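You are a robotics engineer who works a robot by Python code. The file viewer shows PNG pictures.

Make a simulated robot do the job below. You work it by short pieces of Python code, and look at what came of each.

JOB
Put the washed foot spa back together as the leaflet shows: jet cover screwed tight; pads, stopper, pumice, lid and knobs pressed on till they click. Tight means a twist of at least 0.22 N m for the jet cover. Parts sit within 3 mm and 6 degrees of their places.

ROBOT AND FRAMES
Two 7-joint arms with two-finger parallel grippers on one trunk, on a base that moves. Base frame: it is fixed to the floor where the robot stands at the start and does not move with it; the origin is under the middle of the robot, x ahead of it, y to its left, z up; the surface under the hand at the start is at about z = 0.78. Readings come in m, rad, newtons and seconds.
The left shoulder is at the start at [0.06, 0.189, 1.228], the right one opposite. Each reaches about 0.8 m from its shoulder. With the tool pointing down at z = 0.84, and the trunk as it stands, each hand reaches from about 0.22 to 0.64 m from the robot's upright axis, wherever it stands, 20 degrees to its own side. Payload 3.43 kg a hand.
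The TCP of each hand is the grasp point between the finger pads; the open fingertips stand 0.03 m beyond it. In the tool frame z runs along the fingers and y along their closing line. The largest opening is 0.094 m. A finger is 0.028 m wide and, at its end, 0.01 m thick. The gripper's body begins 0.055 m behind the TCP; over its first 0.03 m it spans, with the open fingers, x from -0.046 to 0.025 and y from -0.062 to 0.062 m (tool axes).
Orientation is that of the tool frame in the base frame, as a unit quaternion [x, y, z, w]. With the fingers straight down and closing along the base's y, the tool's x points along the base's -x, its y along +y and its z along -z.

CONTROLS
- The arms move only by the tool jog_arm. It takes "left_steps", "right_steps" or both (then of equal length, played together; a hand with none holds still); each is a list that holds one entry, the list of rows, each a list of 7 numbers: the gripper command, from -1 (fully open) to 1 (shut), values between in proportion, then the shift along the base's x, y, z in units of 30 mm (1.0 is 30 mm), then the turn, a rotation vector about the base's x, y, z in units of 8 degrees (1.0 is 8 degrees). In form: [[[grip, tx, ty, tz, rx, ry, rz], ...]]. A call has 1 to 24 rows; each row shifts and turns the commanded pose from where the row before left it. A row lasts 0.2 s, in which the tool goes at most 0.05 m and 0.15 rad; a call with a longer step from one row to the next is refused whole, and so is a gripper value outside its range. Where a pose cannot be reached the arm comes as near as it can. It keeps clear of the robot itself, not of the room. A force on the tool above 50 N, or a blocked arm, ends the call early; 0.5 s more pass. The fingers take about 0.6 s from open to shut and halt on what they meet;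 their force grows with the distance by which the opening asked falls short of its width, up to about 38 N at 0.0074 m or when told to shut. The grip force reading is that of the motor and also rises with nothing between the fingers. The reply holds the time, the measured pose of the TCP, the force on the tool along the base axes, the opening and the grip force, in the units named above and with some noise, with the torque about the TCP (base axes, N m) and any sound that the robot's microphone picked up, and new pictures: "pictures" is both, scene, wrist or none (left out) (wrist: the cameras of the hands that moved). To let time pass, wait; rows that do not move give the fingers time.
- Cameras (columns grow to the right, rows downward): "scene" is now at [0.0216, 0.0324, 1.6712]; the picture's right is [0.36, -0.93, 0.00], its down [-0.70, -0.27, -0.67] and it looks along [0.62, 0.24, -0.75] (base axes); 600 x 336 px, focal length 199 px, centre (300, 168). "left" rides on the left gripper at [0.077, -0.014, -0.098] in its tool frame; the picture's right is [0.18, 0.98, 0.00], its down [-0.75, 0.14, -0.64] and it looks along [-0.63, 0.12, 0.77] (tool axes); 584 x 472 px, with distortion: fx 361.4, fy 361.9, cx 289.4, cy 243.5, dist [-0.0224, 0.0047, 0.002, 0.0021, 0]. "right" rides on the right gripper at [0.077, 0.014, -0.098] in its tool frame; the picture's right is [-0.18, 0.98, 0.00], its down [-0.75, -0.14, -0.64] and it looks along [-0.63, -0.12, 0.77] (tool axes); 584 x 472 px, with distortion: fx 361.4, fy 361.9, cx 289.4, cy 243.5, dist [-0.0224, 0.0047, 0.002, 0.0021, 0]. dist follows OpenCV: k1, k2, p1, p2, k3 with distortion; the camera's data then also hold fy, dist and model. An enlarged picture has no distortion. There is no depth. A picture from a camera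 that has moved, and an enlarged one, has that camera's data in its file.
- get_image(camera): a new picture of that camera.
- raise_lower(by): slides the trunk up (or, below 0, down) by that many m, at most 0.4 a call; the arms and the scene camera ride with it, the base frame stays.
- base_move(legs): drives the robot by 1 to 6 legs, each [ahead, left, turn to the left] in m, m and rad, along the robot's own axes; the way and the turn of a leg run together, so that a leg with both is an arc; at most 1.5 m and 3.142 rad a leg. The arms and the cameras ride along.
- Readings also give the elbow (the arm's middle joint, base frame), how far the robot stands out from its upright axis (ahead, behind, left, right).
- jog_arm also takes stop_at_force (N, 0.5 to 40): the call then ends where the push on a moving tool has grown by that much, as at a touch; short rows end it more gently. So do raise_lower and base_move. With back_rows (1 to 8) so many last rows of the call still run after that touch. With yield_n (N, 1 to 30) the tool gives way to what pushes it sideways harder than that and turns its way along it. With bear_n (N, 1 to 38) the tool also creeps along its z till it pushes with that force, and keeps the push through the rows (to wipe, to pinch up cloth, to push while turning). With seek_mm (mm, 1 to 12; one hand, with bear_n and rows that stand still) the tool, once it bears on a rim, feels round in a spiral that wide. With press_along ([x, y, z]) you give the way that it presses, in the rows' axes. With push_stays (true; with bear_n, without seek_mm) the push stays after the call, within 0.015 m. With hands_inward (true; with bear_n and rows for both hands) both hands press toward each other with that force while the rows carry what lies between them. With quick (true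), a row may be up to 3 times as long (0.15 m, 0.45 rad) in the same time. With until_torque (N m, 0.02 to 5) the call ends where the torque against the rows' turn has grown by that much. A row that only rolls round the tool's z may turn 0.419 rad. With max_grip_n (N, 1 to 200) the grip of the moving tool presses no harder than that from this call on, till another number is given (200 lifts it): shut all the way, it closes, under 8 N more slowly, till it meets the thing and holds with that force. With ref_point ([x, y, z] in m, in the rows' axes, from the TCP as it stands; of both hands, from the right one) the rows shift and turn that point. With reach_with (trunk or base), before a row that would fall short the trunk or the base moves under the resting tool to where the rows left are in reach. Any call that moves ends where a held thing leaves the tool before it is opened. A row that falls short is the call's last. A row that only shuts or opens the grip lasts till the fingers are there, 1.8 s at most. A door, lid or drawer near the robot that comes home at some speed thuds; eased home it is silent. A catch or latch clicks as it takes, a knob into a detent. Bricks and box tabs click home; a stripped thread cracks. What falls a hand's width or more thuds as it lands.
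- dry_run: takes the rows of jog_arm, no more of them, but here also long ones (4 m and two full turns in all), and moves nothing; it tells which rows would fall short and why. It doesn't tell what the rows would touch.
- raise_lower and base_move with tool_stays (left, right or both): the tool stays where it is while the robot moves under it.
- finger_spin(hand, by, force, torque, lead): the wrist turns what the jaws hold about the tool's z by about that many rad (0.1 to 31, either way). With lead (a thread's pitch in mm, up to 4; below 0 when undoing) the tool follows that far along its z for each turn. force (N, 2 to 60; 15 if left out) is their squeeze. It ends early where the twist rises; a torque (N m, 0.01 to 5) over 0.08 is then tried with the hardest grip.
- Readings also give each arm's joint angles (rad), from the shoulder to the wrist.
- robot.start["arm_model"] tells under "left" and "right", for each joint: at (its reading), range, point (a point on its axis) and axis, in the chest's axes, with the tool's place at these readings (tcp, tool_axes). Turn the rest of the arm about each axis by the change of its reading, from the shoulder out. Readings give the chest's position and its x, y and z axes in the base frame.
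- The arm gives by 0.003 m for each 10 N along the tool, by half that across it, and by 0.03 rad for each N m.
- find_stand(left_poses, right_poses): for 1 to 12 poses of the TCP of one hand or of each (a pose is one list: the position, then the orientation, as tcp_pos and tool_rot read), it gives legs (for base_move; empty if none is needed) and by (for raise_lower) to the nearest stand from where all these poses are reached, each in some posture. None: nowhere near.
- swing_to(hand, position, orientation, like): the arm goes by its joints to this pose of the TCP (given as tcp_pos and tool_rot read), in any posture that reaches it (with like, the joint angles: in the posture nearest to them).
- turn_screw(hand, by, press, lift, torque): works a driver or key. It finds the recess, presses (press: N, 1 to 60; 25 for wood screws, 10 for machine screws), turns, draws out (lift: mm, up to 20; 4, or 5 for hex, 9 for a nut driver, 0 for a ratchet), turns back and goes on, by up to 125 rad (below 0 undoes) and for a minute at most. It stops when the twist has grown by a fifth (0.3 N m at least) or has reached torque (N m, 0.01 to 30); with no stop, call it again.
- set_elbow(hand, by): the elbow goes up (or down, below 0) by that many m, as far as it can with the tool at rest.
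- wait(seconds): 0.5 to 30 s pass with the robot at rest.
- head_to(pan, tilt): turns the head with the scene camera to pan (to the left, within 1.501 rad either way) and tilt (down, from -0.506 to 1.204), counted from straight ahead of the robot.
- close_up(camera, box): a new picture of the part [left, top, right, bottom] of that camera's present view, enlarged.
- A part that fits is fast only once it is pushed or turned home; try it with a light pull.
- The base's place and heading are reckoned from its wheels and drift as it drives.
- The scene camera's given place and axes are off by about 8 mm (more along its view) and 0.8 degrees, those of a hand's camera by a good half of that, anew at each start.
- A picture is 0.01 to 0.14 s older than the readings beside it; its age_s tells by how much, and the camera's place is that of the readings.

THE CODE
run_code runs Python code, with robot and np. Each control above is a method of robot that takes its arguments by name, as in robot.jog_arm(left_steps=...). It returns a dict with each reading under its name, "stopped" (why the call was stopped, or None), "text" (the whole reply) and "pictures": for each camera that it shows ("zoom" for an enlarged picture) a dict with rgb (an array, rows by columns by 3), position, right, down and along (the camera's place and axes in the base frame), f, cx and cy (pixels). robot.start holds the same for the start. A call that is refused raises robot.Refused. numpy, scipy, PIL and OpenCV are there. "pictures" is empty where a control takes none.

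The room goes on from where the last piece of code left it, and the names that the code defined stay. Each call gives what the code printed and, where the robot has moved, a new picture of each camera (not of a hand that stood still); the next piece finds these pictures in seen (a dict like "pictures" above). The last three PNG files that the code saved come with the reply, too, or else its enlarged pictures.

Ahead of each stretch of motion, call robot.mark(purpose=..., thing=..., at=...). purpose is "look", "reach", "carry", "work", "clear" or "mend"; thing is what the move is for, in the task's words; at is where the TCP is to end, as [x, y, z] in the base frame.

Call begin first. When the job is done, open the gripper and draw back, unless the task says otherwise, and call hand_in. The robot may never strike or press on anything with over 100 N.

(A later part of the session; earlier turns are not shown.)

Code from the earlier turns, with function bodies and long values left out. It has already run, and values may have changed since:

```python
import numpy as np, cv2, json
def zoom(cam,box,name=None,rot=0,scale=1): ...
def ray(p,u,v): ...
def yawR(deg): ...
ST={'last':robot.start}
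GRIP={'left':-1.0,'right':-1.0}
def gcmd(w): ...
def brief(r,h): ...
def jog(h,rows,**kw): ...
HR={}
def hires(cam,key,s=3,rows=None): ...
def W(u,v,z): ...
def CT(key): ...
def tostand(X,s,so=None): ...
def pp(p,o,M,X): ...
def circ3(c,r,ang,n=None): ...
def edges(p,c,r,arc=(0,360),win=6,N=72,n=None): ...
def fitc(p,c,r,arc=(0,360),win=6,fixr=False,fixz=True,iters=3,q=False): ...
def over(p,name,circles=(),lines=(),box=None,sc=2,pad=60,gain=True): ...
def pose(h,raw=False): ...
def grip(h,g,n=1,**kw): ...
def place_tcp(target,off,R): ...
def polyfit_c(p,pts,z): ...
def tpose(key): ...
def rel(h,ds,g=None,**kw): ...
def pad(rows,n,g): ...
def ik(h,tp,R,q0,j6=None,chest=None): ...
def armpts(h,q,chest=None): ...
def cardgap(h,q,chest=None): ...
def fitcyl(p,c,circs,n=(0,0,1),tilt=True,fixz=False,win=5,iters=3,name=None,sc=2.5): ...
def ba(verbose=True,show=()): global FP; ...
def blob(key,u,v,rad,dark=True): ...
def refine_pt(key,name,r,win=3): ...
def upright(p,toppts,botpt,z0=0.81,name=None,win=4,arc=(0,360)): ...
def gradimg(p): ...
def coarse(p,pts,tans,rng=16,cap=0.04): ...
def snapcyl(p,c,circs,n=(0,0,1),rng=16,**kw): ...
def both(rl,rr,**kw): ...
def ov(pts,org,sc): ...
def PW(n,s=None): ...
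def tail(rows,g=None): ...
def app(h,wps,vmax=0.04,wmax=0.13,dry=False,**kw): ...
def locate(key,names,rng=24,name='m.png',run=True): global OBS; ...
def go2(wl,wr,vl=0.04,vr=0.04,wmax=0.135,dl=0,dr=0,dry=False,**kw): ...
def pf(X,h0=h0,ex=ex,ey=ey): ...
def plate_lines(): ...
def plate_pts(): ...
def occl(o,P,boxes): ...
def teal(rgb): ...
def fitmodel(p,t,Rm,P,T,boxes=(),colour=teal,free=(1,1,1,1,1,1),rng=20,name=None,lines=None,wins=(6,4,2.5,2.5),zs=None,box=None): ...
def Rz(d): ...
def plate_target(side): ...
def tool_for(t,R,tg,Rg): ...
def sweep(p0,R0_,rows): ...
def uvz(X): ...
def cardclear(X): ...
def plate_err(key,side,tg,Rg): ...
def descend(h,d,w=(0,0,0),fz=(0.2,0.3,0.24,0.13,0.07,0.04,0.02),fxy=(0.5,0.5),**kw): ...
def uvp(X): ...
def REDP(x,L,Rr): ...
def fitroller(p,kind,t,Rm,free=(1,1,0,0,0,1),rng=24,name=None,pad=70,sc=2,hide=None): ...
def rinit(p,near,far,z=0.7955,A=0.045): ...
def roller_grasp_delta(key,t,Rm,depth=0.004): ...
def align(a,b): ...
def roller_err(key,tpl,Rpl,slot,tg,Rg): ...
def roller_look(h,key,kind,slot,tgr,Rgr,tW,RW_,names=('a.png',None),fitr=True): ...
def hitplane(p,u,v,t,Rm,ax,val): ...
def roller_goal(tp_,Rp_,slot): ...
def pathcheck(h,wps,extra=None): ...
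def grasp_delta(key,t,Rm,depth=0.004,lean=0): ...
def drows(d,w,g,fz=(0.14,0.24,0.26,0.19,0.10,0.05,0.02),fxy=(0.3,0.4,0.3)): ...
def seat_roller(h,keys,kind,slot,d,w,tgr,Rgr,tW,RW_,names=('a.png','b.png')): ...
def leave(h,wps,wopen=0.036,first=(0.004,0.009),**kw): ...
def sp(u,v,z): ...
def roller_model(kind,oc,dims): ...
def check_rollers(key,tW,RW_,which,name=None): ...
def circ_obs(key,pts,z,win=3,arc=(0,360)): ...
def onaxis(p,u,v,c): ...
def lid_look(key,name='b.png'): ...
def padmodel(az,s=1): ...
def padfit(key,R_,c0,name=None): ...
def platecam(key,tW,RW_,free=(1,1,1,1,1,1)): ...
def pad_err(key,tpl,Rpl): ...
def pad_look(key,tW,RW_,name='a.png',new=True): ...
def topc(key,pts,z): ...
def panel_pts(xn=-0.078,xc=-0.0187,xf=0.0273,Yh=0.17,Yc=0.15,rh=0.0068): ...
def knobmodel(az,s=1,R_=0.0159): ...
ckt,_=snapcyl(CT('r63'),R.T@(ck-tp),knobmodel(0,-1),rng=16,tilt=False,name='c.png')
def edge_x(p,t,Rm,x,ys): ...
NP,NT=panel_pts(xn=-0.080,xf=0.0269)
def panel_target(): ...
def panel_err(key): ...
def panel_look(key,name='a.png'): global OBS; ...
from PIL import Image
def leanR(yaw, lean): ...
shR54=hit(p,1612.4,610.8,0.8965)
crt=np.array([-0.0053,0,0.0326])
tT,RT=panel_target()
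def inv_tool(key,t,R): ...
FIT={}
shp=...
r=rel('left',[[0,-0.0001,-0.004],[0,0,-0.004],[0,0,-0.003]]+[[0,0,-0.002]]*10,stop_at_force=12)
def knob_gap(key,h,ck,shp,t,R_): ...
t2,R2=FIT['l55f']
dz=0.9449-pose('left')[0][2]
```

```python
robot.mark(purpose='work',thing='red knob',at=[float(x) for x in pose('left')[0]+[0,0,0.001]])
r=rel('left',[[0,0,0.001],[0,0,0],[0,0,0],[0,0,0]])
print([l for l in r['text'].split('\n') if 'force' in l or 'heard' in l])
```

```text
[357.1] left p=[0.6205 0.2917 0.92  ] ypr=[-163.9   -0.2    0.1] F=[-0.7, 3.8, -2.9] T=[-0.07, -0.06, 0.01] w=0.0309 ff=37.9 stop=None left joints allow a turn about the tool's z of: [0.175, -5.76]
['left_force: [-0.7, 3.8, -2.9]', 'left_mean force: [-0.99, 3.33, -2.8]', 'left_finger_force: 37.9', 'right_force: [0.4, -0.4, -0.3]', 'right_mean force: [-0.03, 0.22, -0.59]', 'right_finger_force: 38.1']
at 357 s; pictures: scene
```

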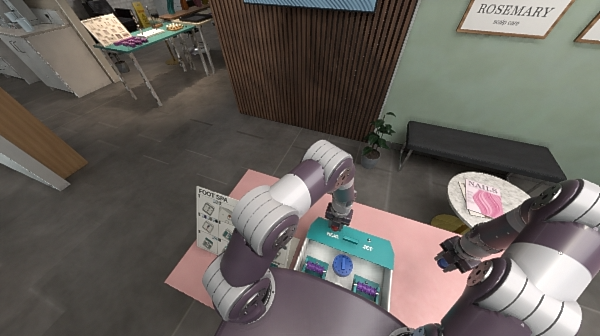

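```python
ckt,_=snapcyl(CT('r64'),np.array(ckt),knobmodel(0,-1),tilt=False)
pl_,Rl_=pose('left')
wl=[(pl_+[0,0,0.03],None,gcmd(0.05)),(W(0.69,0.17,0.985),yawR(206),gcmd(0.06)),(W(0.72,0.36,1.0),yawR(240),gcmd(0.07))]
Rb=yawR(176)
tJ=shR54+[0,0,0.039]-Rb.apply(ckt);print(uvp(tJ))
wr=[(W(0.668,-0.10,0.975),yawR(168),None),(tJ,Rb,None)]
go2(wl,wr,dr=2,dry=True)
pathcheck('left',wl);pathcheck('right',wr)
```

```text
coarse -3 4 0.039
cyl [0.0015 0.     0.0322] tilt deg [ 0. -0.] inl 1.00 97
[ 0.6705 -0.0298  0.9677]
12 every row is in reach
[0.6772 0.1101 0.9437] hand 0.079 arm [0.298 0.192 0.163 0.158] e 0.000 [-0.41  0.59  0.63  1.53  0.    0.4  -2.75]
[0.6825 0.1346 0.9654] hand 0.063 arm [0.31  0.194 0.155 0.143] e 0.000 [-0.35  0.52  0.62  1.58  0.    0.42 -2.74]
[0.6892 0.1661 0.9828] hand 0.051 arm [0.319 0.195 0.15  0.128] e 0.000 [-0.26  0.47  0.61  1.61  0.    0.45 -2.73]
[0.695  0.2015 0.9875] hand 0.048 arm [0.32  0.193 0.144 0.117] e 0.000 [-0.17  0.46  0.61  1.62  0.    0.45 -2.72]
[0.7007 0.2375 0.9903] hand 0.049 arm [0.322 0.195 0.145 0.118] e 0.000 [-0.07  0.45  0.6   1.62  0.    0.47 -2.7 ]
[0.7064 0.2736 0.9932] hand 0.050 arm [0.323 0.201 0.152 0.123] e 0.000 [ 0.02  0.46  0.59  1.6   0.    0.48 -2.69]
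[0.712  0.3096 0.996 ] hand 0.053 arm [0.324 0.206 0.158 0.129] e 0.000 [ 0.12  0.48  0.58  1.57  0.    0.51 -2.67]
[0.7177 0.3456 0.9989] hand 0.057 arm [0.323 0.212 0.164 0.135] e 0.000 [ 0.2   0.51  0.55  1.53  0.    0.55 -2.64]
[0.7189 0.3528 0.9994] hand 0.057 arm [0.323 0.213 0.165 0.136] e 0.000 [ 0.22  0.52  0.55  1.52  0.    0.56 -2.63]
[0.7195 0.3571 0.9998] hand 0.058 arm [0.323 0.214 0.166 0.137] e 0.000 [ 0.23  0.52  0.54  1.51  0.    0.56 -2.63]
[0.72 0.36 1.  ] hand 0.058 arm [0.323 0.215 0.167 0.137] e 0.000 [ 0.24  0.52  0.54  1.51  0.    0.56 -2.63]
[ 0.6659 -0.2605  0.9484] hand 0.431 arm [0.564 0.517 0.506 0.504] e 0.000 [ 0.41  0.93 -0.11  2.08 -0.02  0.24 -2.68]
[ 0.6664 -0.2245  0.9544] hand 0.394 arm [0.542 0.484 0.471 0.469] e 0.000 [ 0.32  0.9  -0.11  2.13 -0.02  0.22 -2.66]
[ 0.6668 -0.1886  0.9603] hand 0.357 arm [0.52  0.451 0.437 0.434] e 0.000 [ 0.22  0.87 -0.1   2.17 -0.01  0.2  -2.65]
[ 0.6673 -0.1526  0.9663] hand 0.321 arm [0.498 0.42  0.403 0.399] e 0.000 [ 0.11  0.84 -0.1   2.19 -0.01  0.2  -2.62]
[ 0.6678 -0.1167  0.9722] hand 0.285 arm [0.478 0.389 0.37  0.364] e 0.000 [ 0.01  0.83 -0.1   2.21 -0.01  0.21 -2.6 ]
[ 0.6687 -0.0806  0.973 ] hand 0.250 arm [0.455 0.357 0.336 0.329] e 0.000 [-0.1   0.83 -0.11  2.2  -0.01  0.22 -2.57]
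[ 0.67   -0.0443  0.9692] hand 0.215 arm [0.43  0.324 0.301 0.294] e 0.000 [-0.2   0.85 -0.11  2.17 -0.01  0.24 -2.54]
[ 0.6702 -0.0371  0.9685] hand 0.208 arm [0.425 0.317 0.295 0.288] e 0.000 [-0.22  0.86 -0.11  2.16 -0.01  0.24 -2.53]
[ 0.6704 -0.0327  0.968 ] hand 0.204 arm [0.422 0.313 0.291 0.284] e 0.000 [-0.23  0.86 -0.11  2.15 -0.01  0.24 -2.53]
[ 0.6705 -0.0298  0.9677] hand 0.201 arm [0.42  0.311 0.288 0.281] e 0.000 [-0.24  0.86 -0.12  2.15 -0.01  0.24 -2.53]
at 357 s; pictures: scene
```

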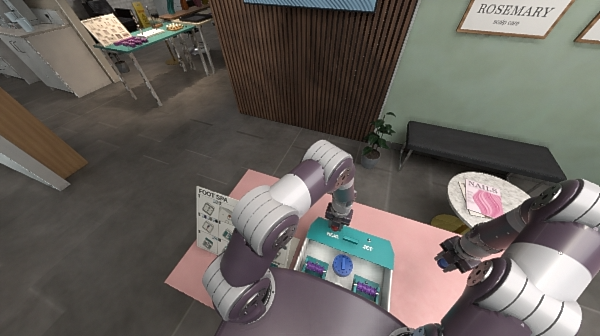

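```python
robot.mark(purpose='clear',thing='red knob',at=[float(x) for x in W(0.725,0.30,1.0)])
grip('left',gcmd(0.046))
pl_,Rl_=pose('left')
wl=[(pl_+[0,0,0.034],None,gcmd(0.05)),(W(0.695,0.17,0.988),yawR(207),gcmd(0.06)),(W(0.725,0.30,1.0),yawR(230),gcmd(0.07))]
Rb=yawR(186)
tJ=shR54+[0,0,0.036]-Rb.apply(ckt)
wr=[(W(0.668,-0.10,0.972),yawR(176),None),(tJ,Rb,None)]
robot.mark(purpose='carry',thing='blue knob',at=[float(x) for x in tJ-[0,0,0.036]])
r=go2(wl,wr,dr=1)
p=hires('right','r65');Image.fromarray(p['rgb']).save('a.png')
```

```text
[358.6] left p=[0.6195 0.2914 0.9211] ypr=[-163.9   -0.2   -0. ] F=[-0.2, 0.2, -0.2] T=[0.0, 0.01, 0.01] w=0.0458 ff=0.1 stop=None left joints allow a turn about the tool's z of: [0.175, -5.76]
[361.9] left p=[0.6119 0.4912 0.9999] ypr=[-130.4    0.1    0. ] F=[-1.1, 0.3, -0.3] T=[-0.02, 0.0, -0.02] w=0.07 ff=0.1 stop=None left joints allow a turn about the tool's z of: [0.349, -5.585] | right joints allow a turn about the tool's z of: [5.76, -0.349]
[361.9] right p=[0.652  0.1566 0.962 ] ypr=[-173.9   -0.1    0.1] F=[0.8, -0.2, -0.2] T=[-0.02, -0.01, -0.03] w=0.0301 ff=38.0 stop=None left joints allow a turn about the tool's z of: [0.349, -5.585] | right joints allow a turn about the tool's z of: [5.76, -0.349]
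at 362 s; pictures: scene, right, left, a.png
```

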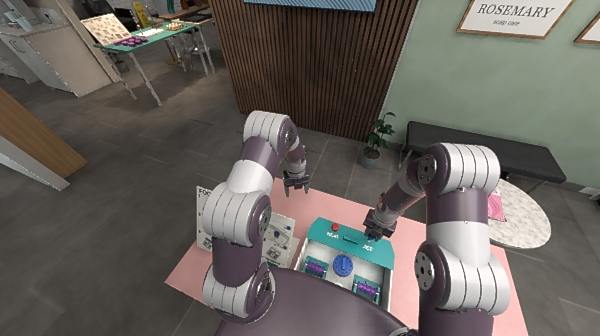

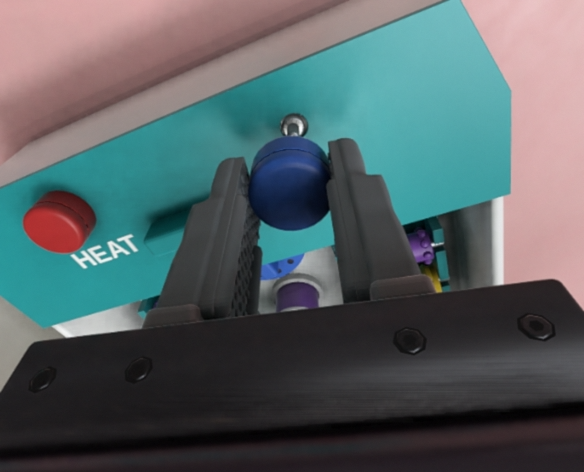

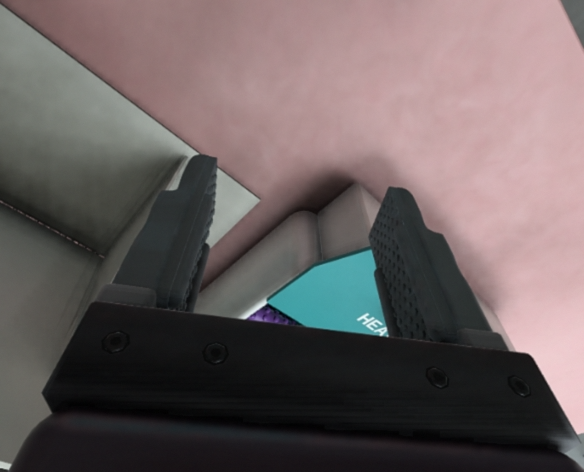

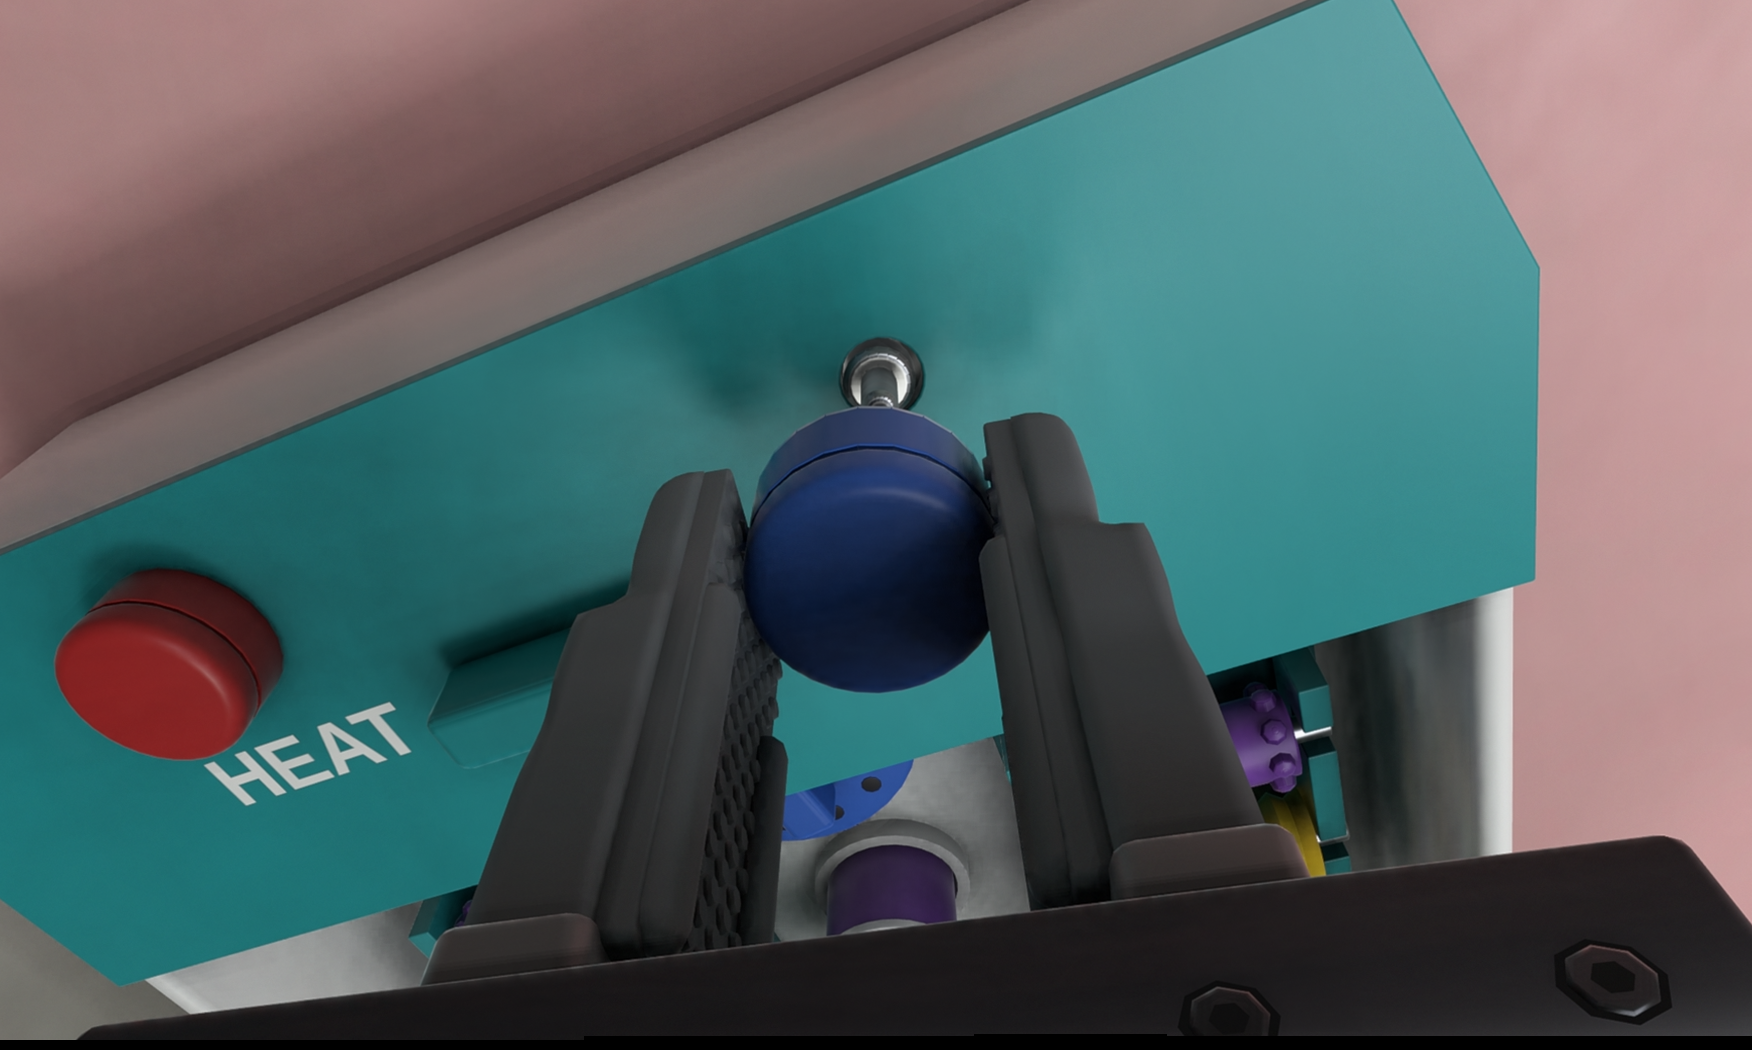

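```python
RTm=RT if isinstance(RT,np.ndarray) else RT.as_matrix()
t0,R0=inv_tool('r65',tT,RTm)
t1,R1=fitmodel(CT('r65'),t0,R0,NP,NT,free=(1,1,1,0,0,1),rng=20)
t2,R2=fitmodel(CT('r65'),t1,R1,NP,NT,free=(1,1,1,1,1,1),rng=0,name='a.png')
ckt,_=snapcyl(CT('r65'),np.array(ckt),knobmodel(0,-1),tilt=False)
shq=shp-[0,0.14,0]
X=t2+R2@shq;n_=R2[:,2]
over(CT('r65'),'b.png',[(X,0.0017,n_),(X-0.0013*n_,0.003,n_),(X-0.0085*n_,0.003,n_),(X-0.0085*n_,0.0049,n_),(X-0.0097*n_,0.006,n_)],sc=8,pad=25)
tp,R=tpose('r65');print('shaft-knob tool',X-ckt,'world',R@(X-ckt))
cR,_=snapcyl(CT('r65'),t2+R2@np.array([-0.0002,0.0708,0.0018]),knobmodel(np.degrees(np.arctan2(0.014+0.138,0.077+0.02)),-1),tilt=False,name='c.png');print('red in panel',R2.T@(cR-t2))
FIT['r65']=(t2,R2)
```

```text
model t [-0.0099 -0.0671  0.0759] ypr [ -10.44    0.06 -179.9 ] n 119 of 176 inl 0.89
model t [-0.0099 -0.067   0.0762] ypr [ -10.42   -0.13 -179.89] n 119 of 176 inl 0.91
coarse -2 -1 0.039
cyl [ 0.0015 -0.0001  0.0322] tilt deg [-0. -0.] inl 1.00 88
b.png box [815, 321, 938, 447] sc 8.00
shaft-knob tool [0.0009 0.0012 0.0338] world [ 0.001  -0.0011 -0.0338]
coarse -2 -2 0.040
cyl [-0.0221 -0.1351  0.0729] tilt deg [ 0. -0.] inl 1.00 99
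c.png box [0, 507, 343, 819] sc 2.50
red in panel [0.0004 0.0691 0.0032]
at 362 s; pictures: a.png, b.png, c.png
```

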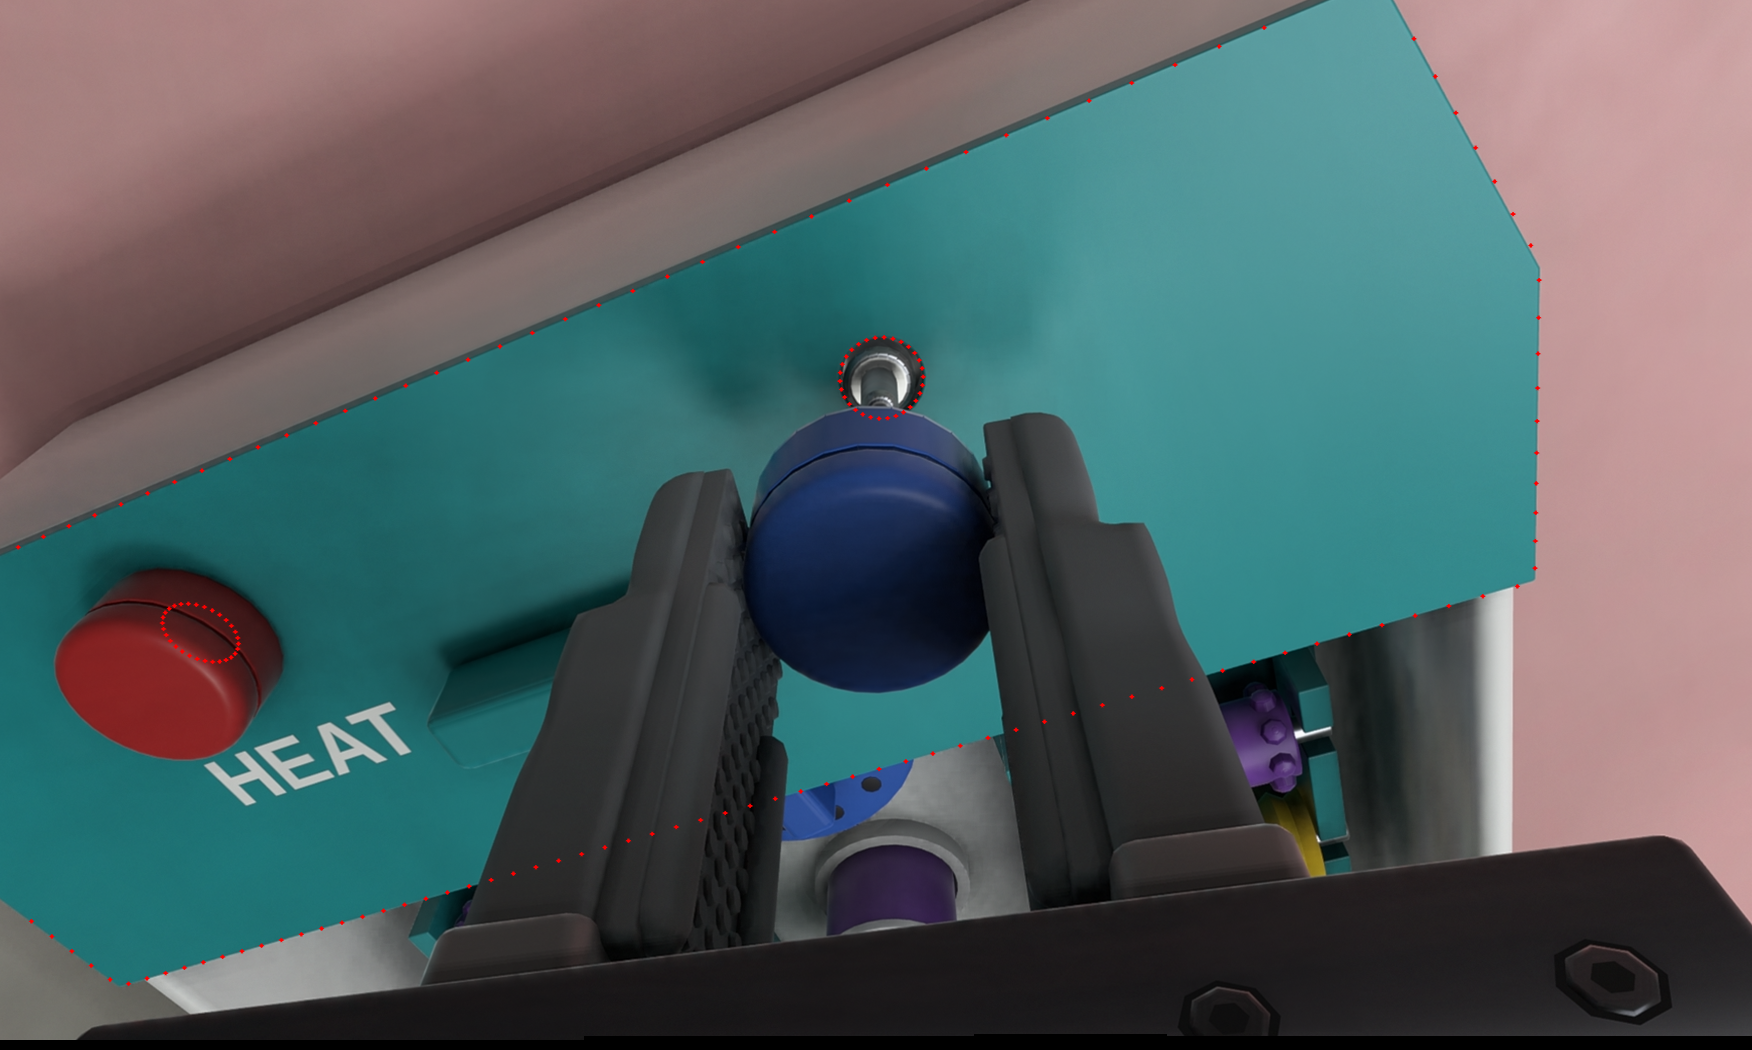

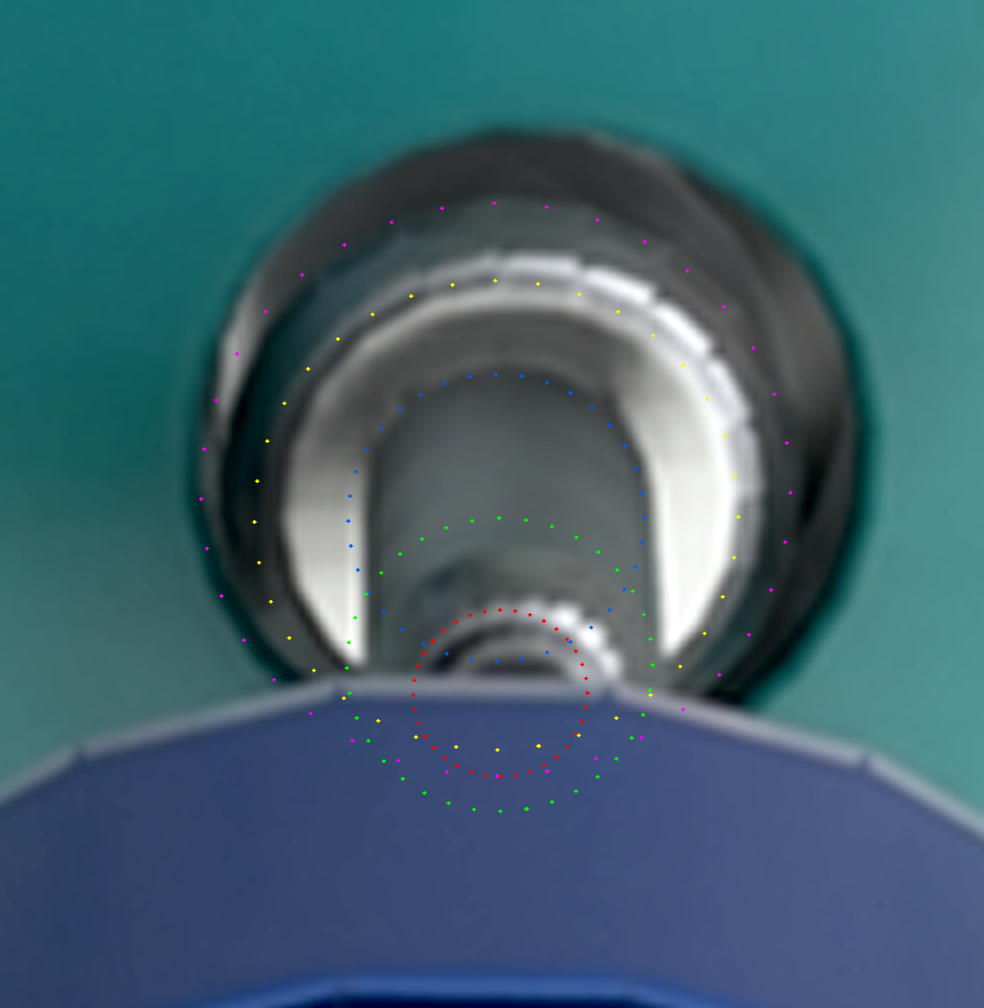

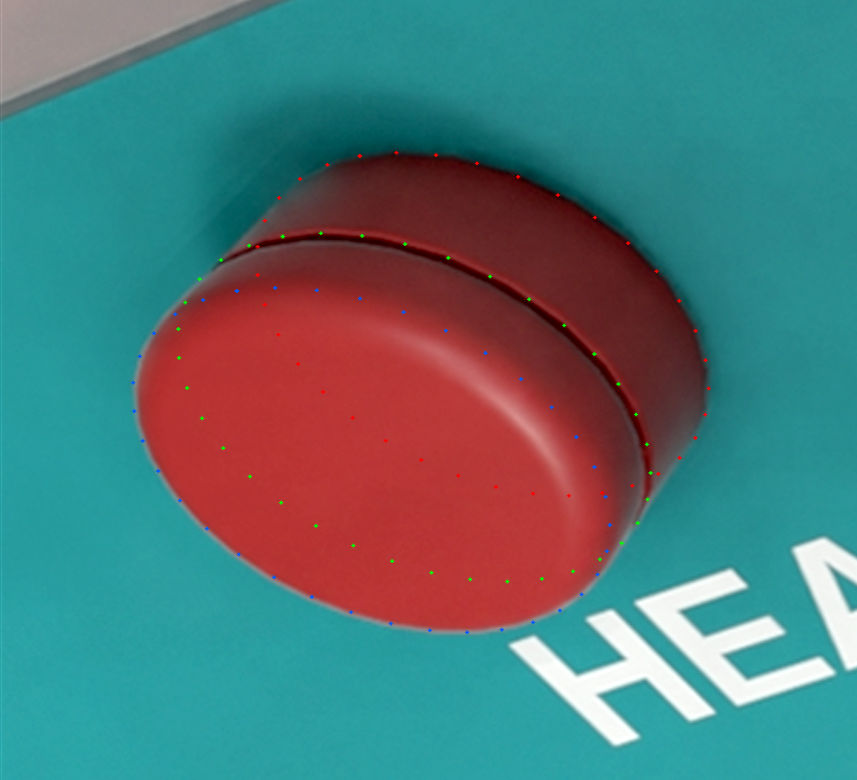

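```python
shq=np.array([-0.0002,-0.0695,0.0103])
t2,R2=FIT['r65'];tp,R=tpose('r65');d=R@(t2+R2@shq-ckt)+[0,0,0.011];print(d)
robot.mark(purpose='carry',thing='blue knob',at=[float(x) for x in pose('right')[0]+d-[0,0,0.011]])
r=jog('right',drows(d,[0,0,0],GRIP['right'],fz=(0.18,0.28,0.26,0.16,0.08,0.03,0.01)))
hires('right','r66')
t3,R3=fitmodel(CT('r66'),t2-R.T@d,R2,NP,NT,free=(1,1,1,0,0,1),rng=16)
t4,R4=fitmodel(CT('r66'),t3,R3,NP,NT,free=(1,1,1,1,1,1),rng=0,name='a.png')
tp,R=tpose('r66')
for t_,R_ in ((t3,R3),(t4,R4)): print('shaft-knob world',R@(t_+R_@shq-ckt))
FIT['r66']=(t4,R4)
```

```text
[ 0.0011 -0.0014 -0.0228]
[363.4] right p=[0.652  0.1544 0.9407] ypr=[-173.9   -0.1    0.1] F=[-0.7, -0.3, 0.1] T=[0.0, 0.0, -0.04] w=0.0301 ff=38.4 stop=None right joints allow a turn about the tool's z of: [5.76, -0.349]
model t [-0.011  -0.0695  0.0549] ypr [ -10.46   -0.13 -179.89] n 100 of 163 inl 0.85
model t [-0.0109 -0.0697  0.0544] ypr [ -10.49    0.15 -179.95] n 100 of 162 inl 0.81
shaft-knob world [-0.0002  0.0009 -0.0125]
shaft-knob world [-0.0001  0.0012 -0.0119]
at 363 s; pictures: scene, right, a.png
```

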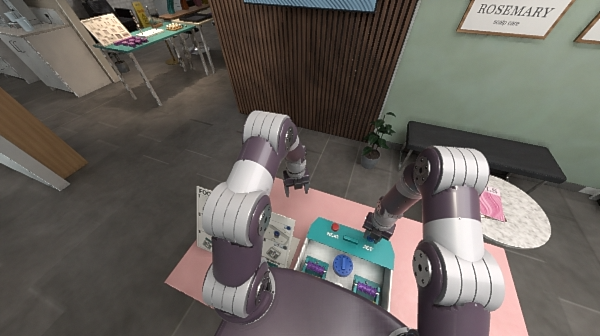

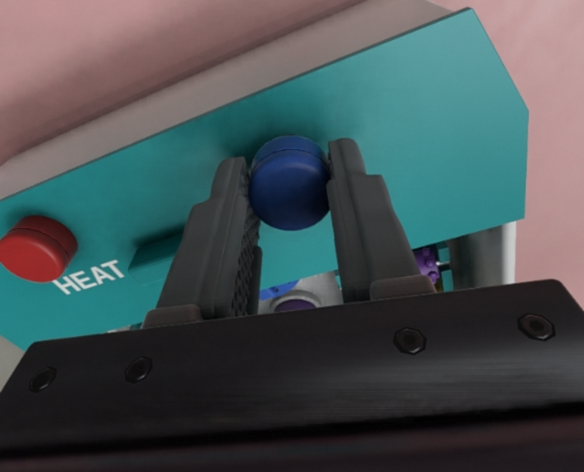

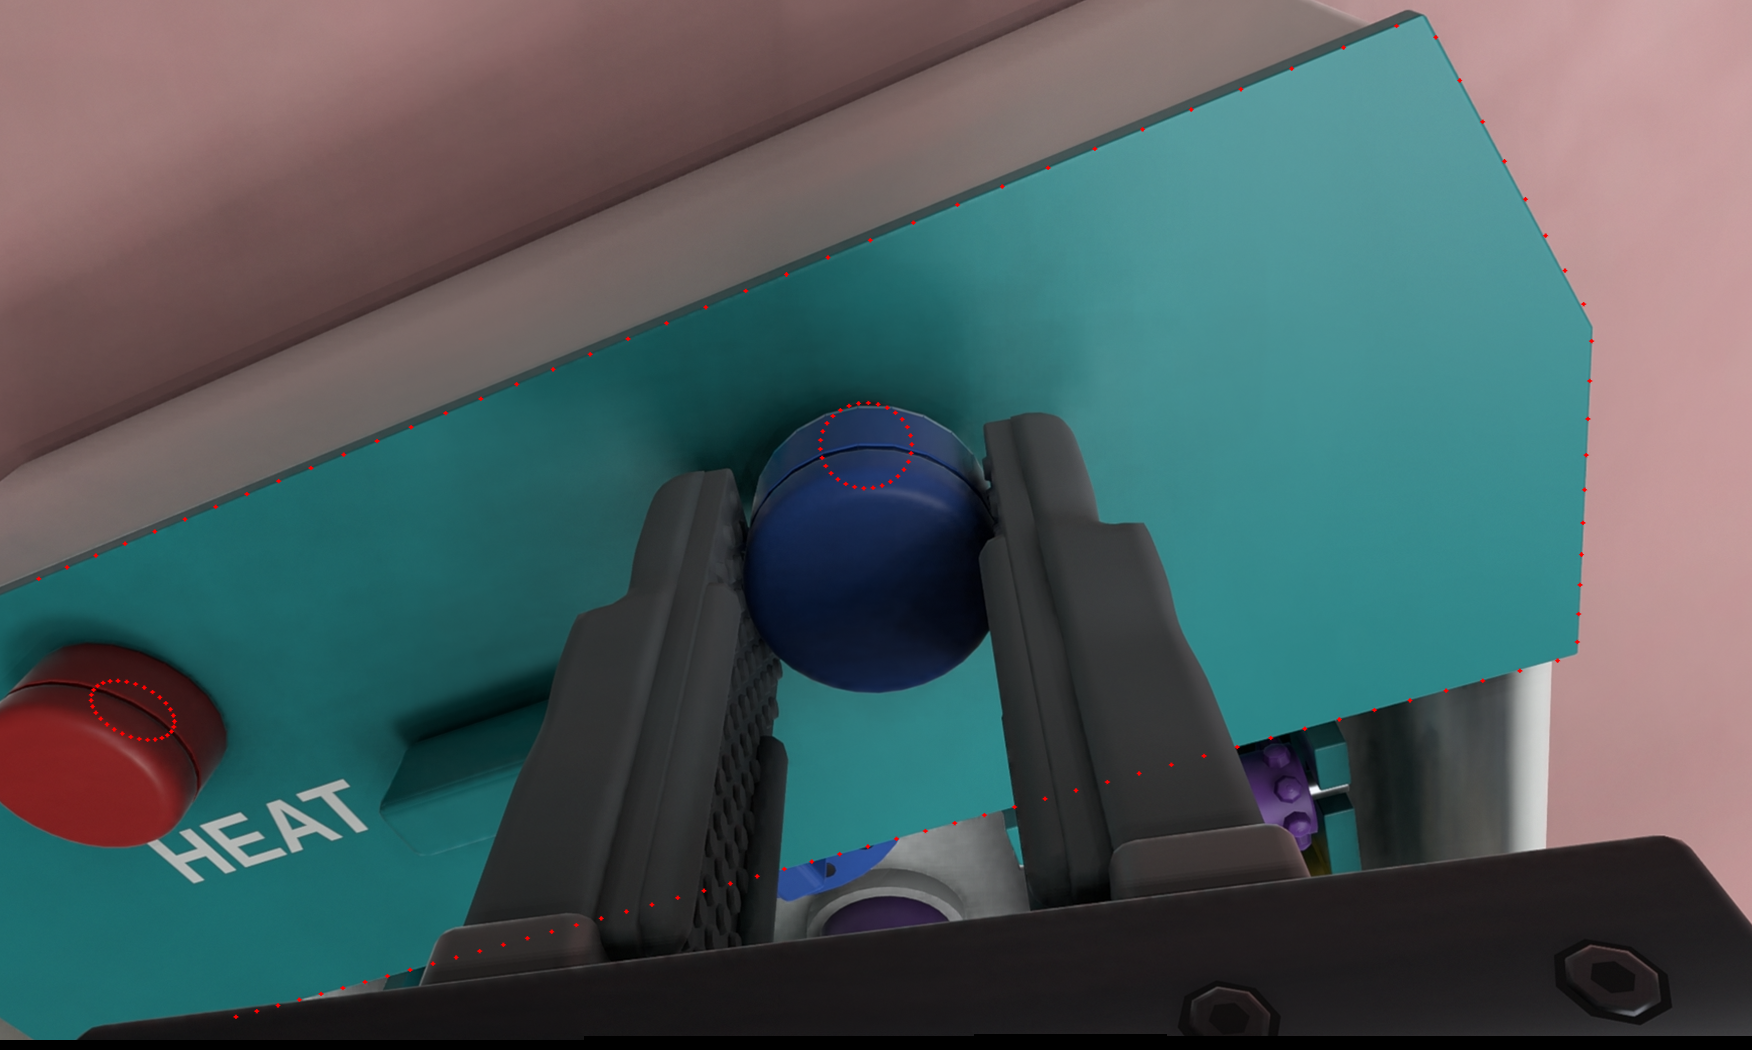

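```python
d=np.array([-0.0001,0.0010,-0.0095])
r=jog('right',drows(d,[0,0,0],GRIP['right'],fz=(0.3,0.35,0.22,0.1,0.03),fxy=(0.5,0.4,0.1)))
hires('right','r67')
t3,R3=fitmodel(CT('r67'),t4-R.T@d,R4,NP,NT,free=(1,1,1,0,0,1),rng=12)
t5,R5=fitmodel(CT('r67'),t3,R3,NP,NT,free=(1,1,1,1,1,1),rng=0)
tp,R=tpose('r67')
for t_,R_ in ((t3,R3),(t5,R5)): print('shaft-knob world',R@(t_+R_@shq-ckt))
FIT['r67']=(t5,R5)
```

```text
[364.5] right p=[0.6511 0.1585 0.9312] ypr=[-173.9   -0.1    0.1] F=[0.4, 0.5, -0.1] T=[0.05, -0.04, -0.02] w=0.0301 ff=38.4 stop=None right joints allow a turn about the tool's z of: [5.76, -0.349]
model t [-0.0112 -0.0676  0.0452] ypr [ -10.49    0.15 -179.95] n 93 of 156 inl 0.86
model t [-0.0113 -0.0675  0.0453] ypr [ -10.5     0.09 -179.95] n 91 of 156 inl 0.86
shaft-knob world [-0.0002 -0.0009 -0.0028]
shaft-knob world [-0.0002 -0.001  -0.0029]
at 365 s; pictures: scene, right, 2316_zoom.png, 2317_zoom.png, 2318_zoom.png
```

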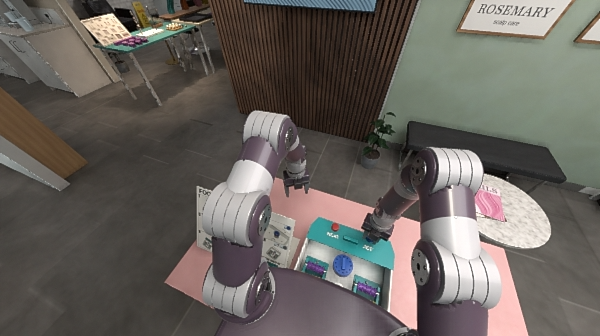

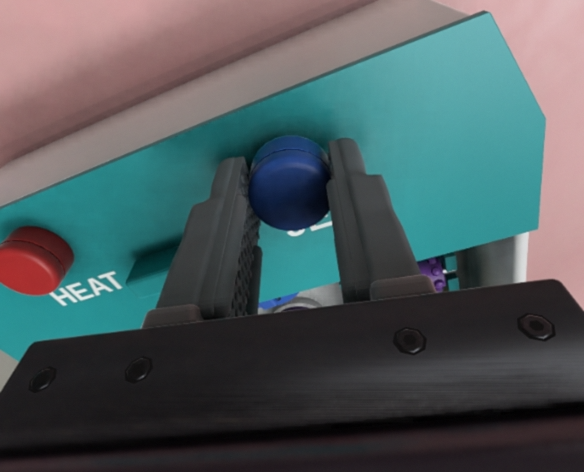

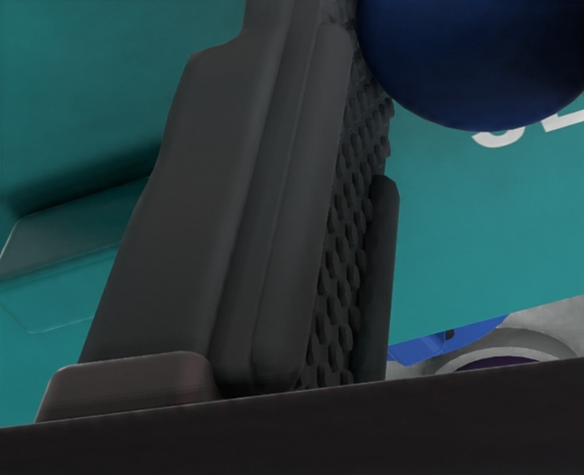

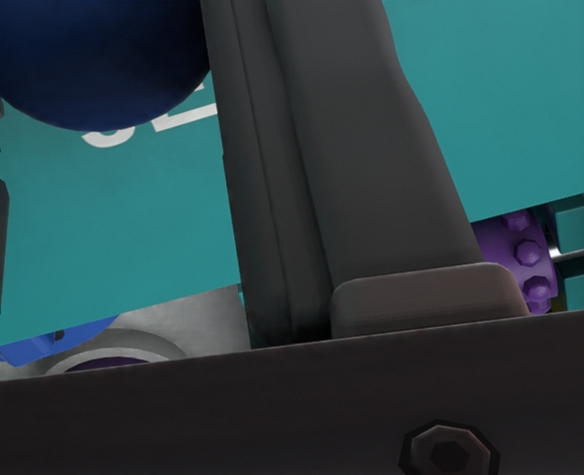

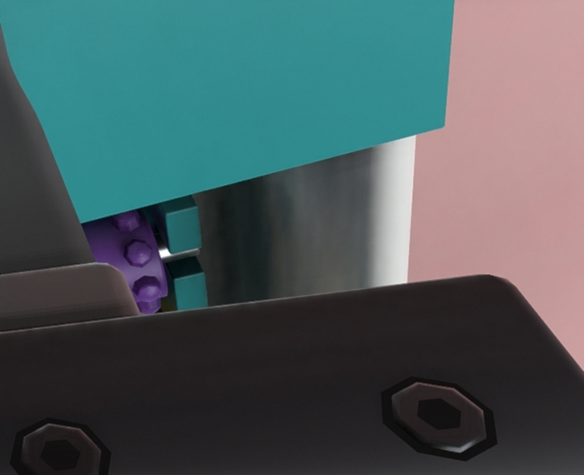

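```python
robot.mark(purpose='work',thing='blue knob',at=[float(x) for x in pose('right')[0]-[0,0,0.0115]])
z0=pose('right')[0][2]
r=rel('right',[[-0.0001,-0.0005,-0.0006]]+[[0,0,-0.002]]*9,stop_at_force=12)
FIT['r68']=knob_gap('r68','right',ckt,shq,t5-[0,0,z0-pose('right')[0][2]],R5)
Image.fromarray(HR['r68']['rgb']).save('a.png')
```

```text
[367.1] right p=[0.6516 0.1565 0.9193] ypr=[-173.9   -0.1   -0. ] F=[-1.5, 2.6, 1.8] T=[0.11, 0.06, -0.01] w=0.0301 ff=38.1 stop=stopped in row 10 (right hand): the force on the tool changed by as much as was asked; the commanded pose now lies on the row's line, as far along as the tool got right joints allow a turn about the tool's z of: [5.76, -0.349] | heard: snap | stopped in row 10 (right hand): the force on the tool changed by as much as was asked; the commanded pose now lies on the row's line, as far along as the tool got
model t [-0.0104 -0.0686  0.0333] ypr [ -10.44    0.09 -179.95] n 91 of 147 inl 0.86
coarse -1 1 0.038
cyl [ 0.0016 -0.0001  0.0321] tilt deg [ 0. -0.] inl 1.00 92
knob foot in panel [-0.0006 -0.0696  0.0012] shaft top [-0.0002 -0.0695  0.0103]
at 367 s; pictures: scene, right, a.png
```

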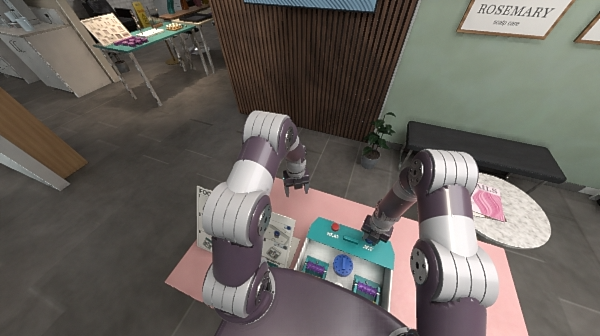

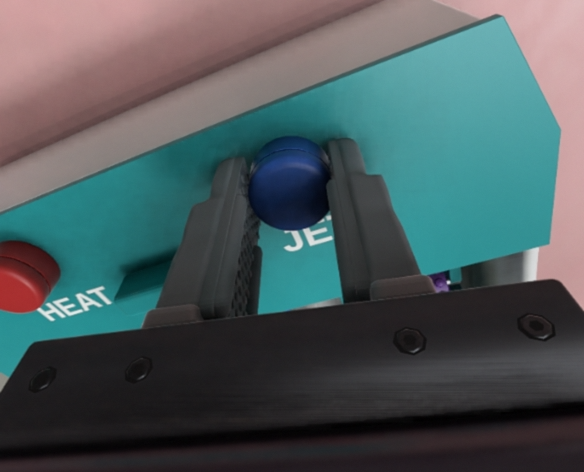

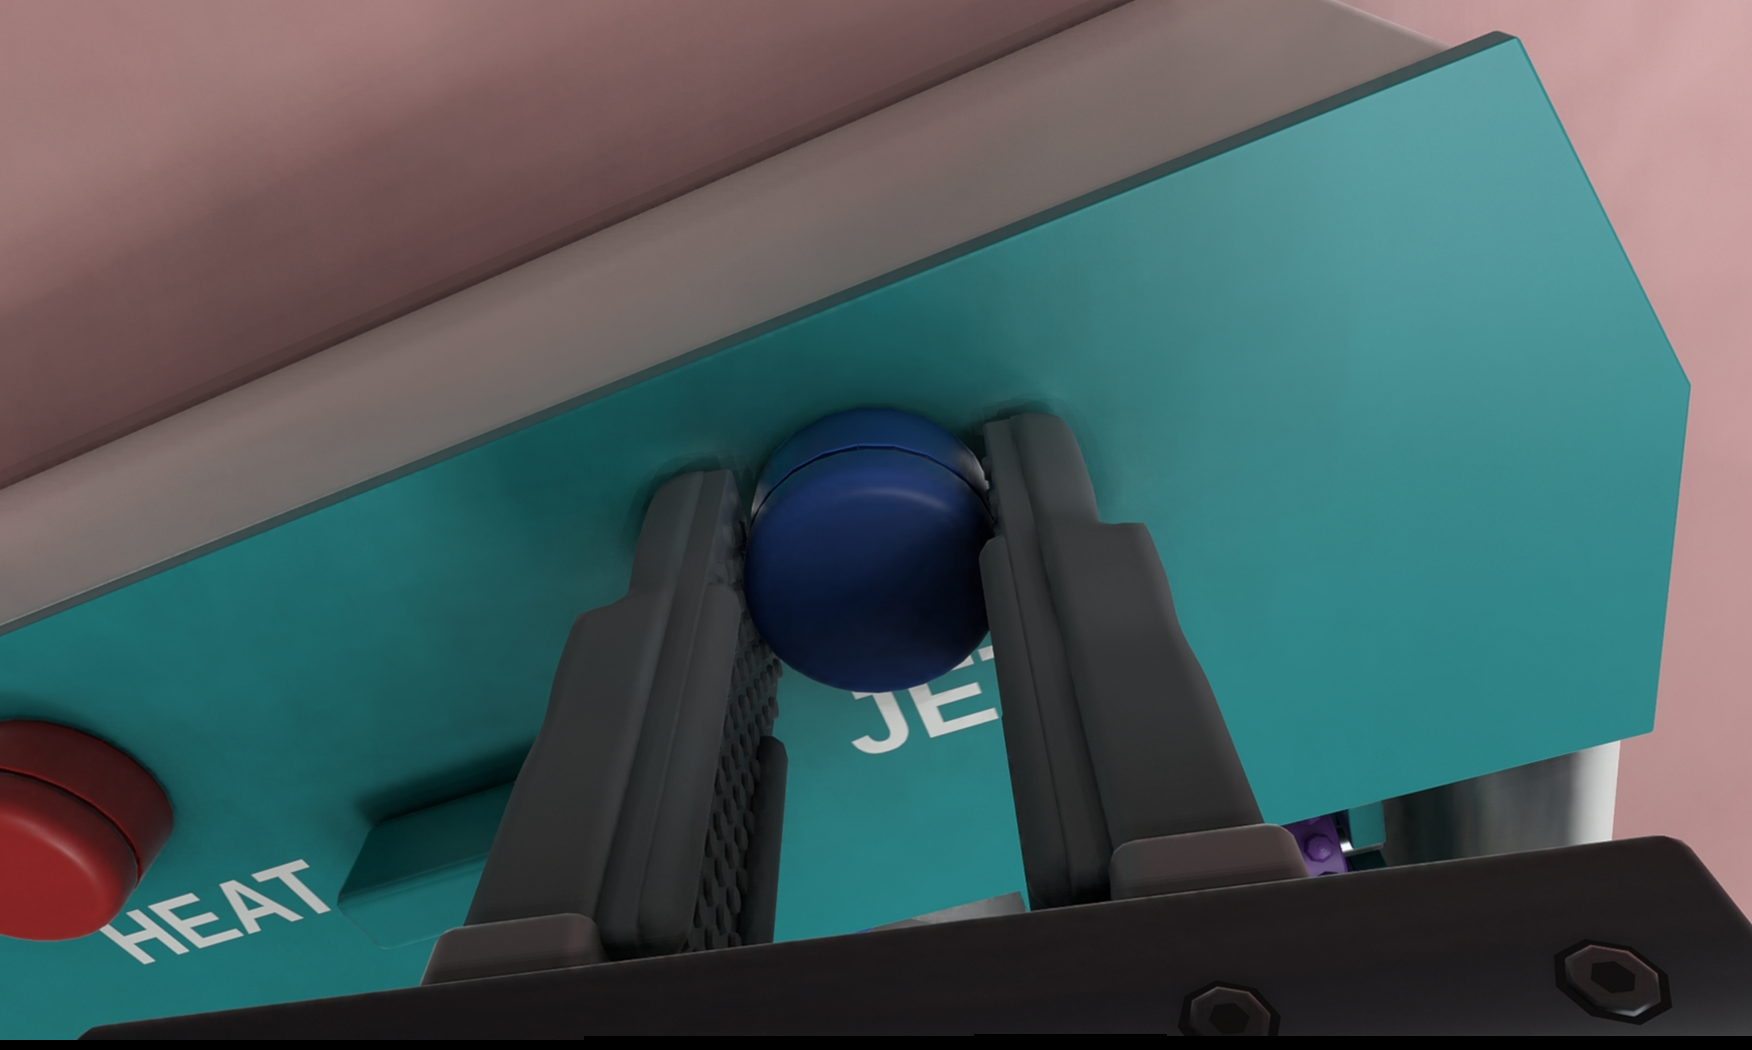

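```python
robot.mark(purpose='work',thing='blue knob',at=[float(x) for x in pose('right')[0]+[0,0,0.0014]])
r=rel('right',[[0,0,0.0014],[0,0,0],[0,0,0],[0,0,0]])
print([l for l in r['text'].split('\n') if 'force' in l or 'heard' in l])
# plan the retreat: up and to the right, the hand camera looking back into the tub
pr_,Rr_=pose('right')
wr=[(pr_+[0,0,0.036],None,gcmd(0.06)),(W(0.62,-0.10,1.02),yawR(150),gcmd(0.08)),(W(0.53,-0.17,1.06),yawR(112),gcmd(0.09))]
app('right',wr,dry=True);pathcheck('right',wr)
```

```text
[367.9] right p=[0.6516 0.1565 0.9193] ypr=[-173.9   -0.1   -0. ] F=[-1.9, 2.9, -2.9] T=[0.1, 0.04, 0.0] w=0.0301 ff=37.9 stop=None right joints allow a turn about the tool's z of: [5.76, -0.349]
['left_force: [-0.1, -0.4, -0.7]', 'left_mean force: [0.19, 0.15, -0.02]', 'left_finger_force: 0.0', 'right_force: [-1.9, 2.9, -2.9]', 'right_mean force: [-1.8, 2.82, -3.27]', 'right_finger_force: 37.9']
14 every row is in reach
[ 0.672  -0.0296  0.9437] hand 0.202 arm [0.403 0.301 0.284 0.281] e 0.000 [-0.23  0.89 -0.03  2.08 -0.    0.2  -2.71]
[ 0.6647 -0.0395  0.965 ] hand 0.209 arm [0.423 0.316 0.294 0.288] e 0.000 [-0.21  0.82 -0.04  2.14 -0.    0.22 -2.65]
[ 0.6541 -0.0538  0.9781] hand 0.219 arm [0.441 0.332 0.308 0.299] e 0.000 [-0.17  0.76 -0.03  2.21 -0.    0.21 -2.56]
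[ 0.6435 -0.0682  0.9911] hand 0.232 arm [0.458 0.348 0.323 0.311] e 0.000 [-0.14  0.7  -0.03  2.26 -0.    0.21 -2.47]
[ 0.6329 -0.0825  1.0041] hand 0.246 arm [0.476 0.365 0.338 0.323] e 0.000 [-0.09  0.64 -0.03  2.32 -0.    0.21 -2.38]
[ 0.6223 -0.0969  1.0171] hand 0.262 arm [0.494 0.382 0.354 0.336] e 0.000 [-0.05  0.59 -0.04  2.37 -0.    0.22 -2.3 ]
[ 0.6064 -0.1106  1.026 ] hand 0.278 arm [0.509 0.397 0.369 0.348] e 0.000 [-0.    0.53 -0.03  2.43 -0.    0.2  -2.22]
[ 0.5891 -0.1241  1.0338] hand 0.294 arm [0.524 0.412 0.383 0.361] e 0.000 [ 0.05  0.48 -0.03  2.5  -0.    0.19 -2.14]
[ 0.5717 -0.1376  1.0415] hand 0.313 arm [0.539 0.428 0.399 0.375] e 0.000 [ 0.1   0.43 -0.02  2.56  0.    0.18 -2.07]
[ 0.5543 -0.1511  1.0492] hand 0.332 arm [0.554 0.444 0.415 0.389] e 0.000 [ 0.17  0.33  0.06  2.57  0.    0.18 -2.01]
[ 0.5369 -0.1646  1.0569] hand 0.353 arm [0.568 0.461 0.432 0.405] e 0.000 [ 0.25  0.22  0.16  2.57  0.    0.2  -1.96]
[ 0.5335 -0.1673  1.0585] hand 0.358 arm [0.571 0.465 0.435 0.408] e 0.000 [ 0.26  0.19  0.17  2.56  0.    0.21 -1.95]
[ 0.5314 -0.1689  1.0594] hand 0.360 arm [0.573 0.467 0.437 0.41 ] e 0.000 [ 0.27  0.18  0.18  2.57  0.    0.21 -1.94]
[ 0.53 -0.17  1.06] hand 0.362 arm [0.574 0.468 0.439 0.411] e 0.000 [ 0.28  0.17  0.19  2.57  0.    0.21 -1.94]
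at 368 s; pictures: scene
```

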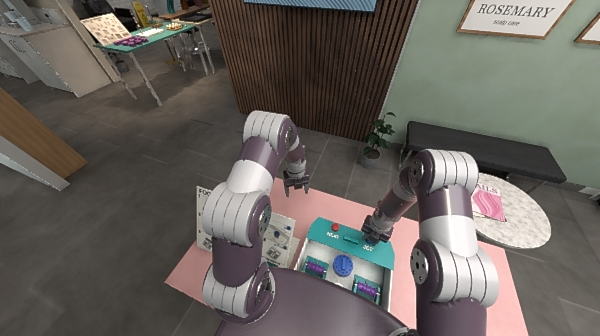

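```python
brief(ST['last'],'right')
fin=W(0.565,-0.18,1.04)
robot.mark(purpose='clear',thing='blue knob',at=[float(x) for x in fin])
pr_,Rr_=pose('right')
rows=leave('right',[(pr_+[0,0,0.045],None,gcmd(0.06)),(W(0.63,-0.09,1.01),yawR(158),gcmd(0.08)),(fin,yawR(124),-1.0)],wopen=0.046,first=(0.005,0.012))
r=jog('right',rows)
p=hires('right','r69');Image.fromarray(p['rgb']).save('a.png')
z=zoom('scene',[285,205,425,330],'b.png',scale=3)
```

```text
[367.9] right p=[0.6516 0.1565 0.9193] ypr=[-173.9   -0.1   -0. ] F=[-1.9, 2.9, -2.9] T=[0.1, 0.04, 0.0] w=0.0301 ff=37.9 stop=None right joints allow a turn about the tool's z of: [5.76, -0.349]
[368.9] right p=[0.6516 0.1566 0.9196] ypr=[-173.9   -0.1    0.1] F=[-0.7, 0.0, 1.4] T=[-0.03, 0.02, 0.01] w=0.0463 ff=0.1 stop=None right joints allow a turn about the tool's z of: [5.76, -0.349]
[372.8] right p=[ 0.5917 -0.0167  1.0402] ypr=[123.9  -0.2  -0. ] F=[0.9, 0.1, 0.1] T=[-0.04, 0.01, 0.0] w=0.0941 ff=0.0 stop=None right joints allow a turn about the tool's z of: [5.061, -0.873]
at 373 s; pictures: scene, right, a.png, b.png
```

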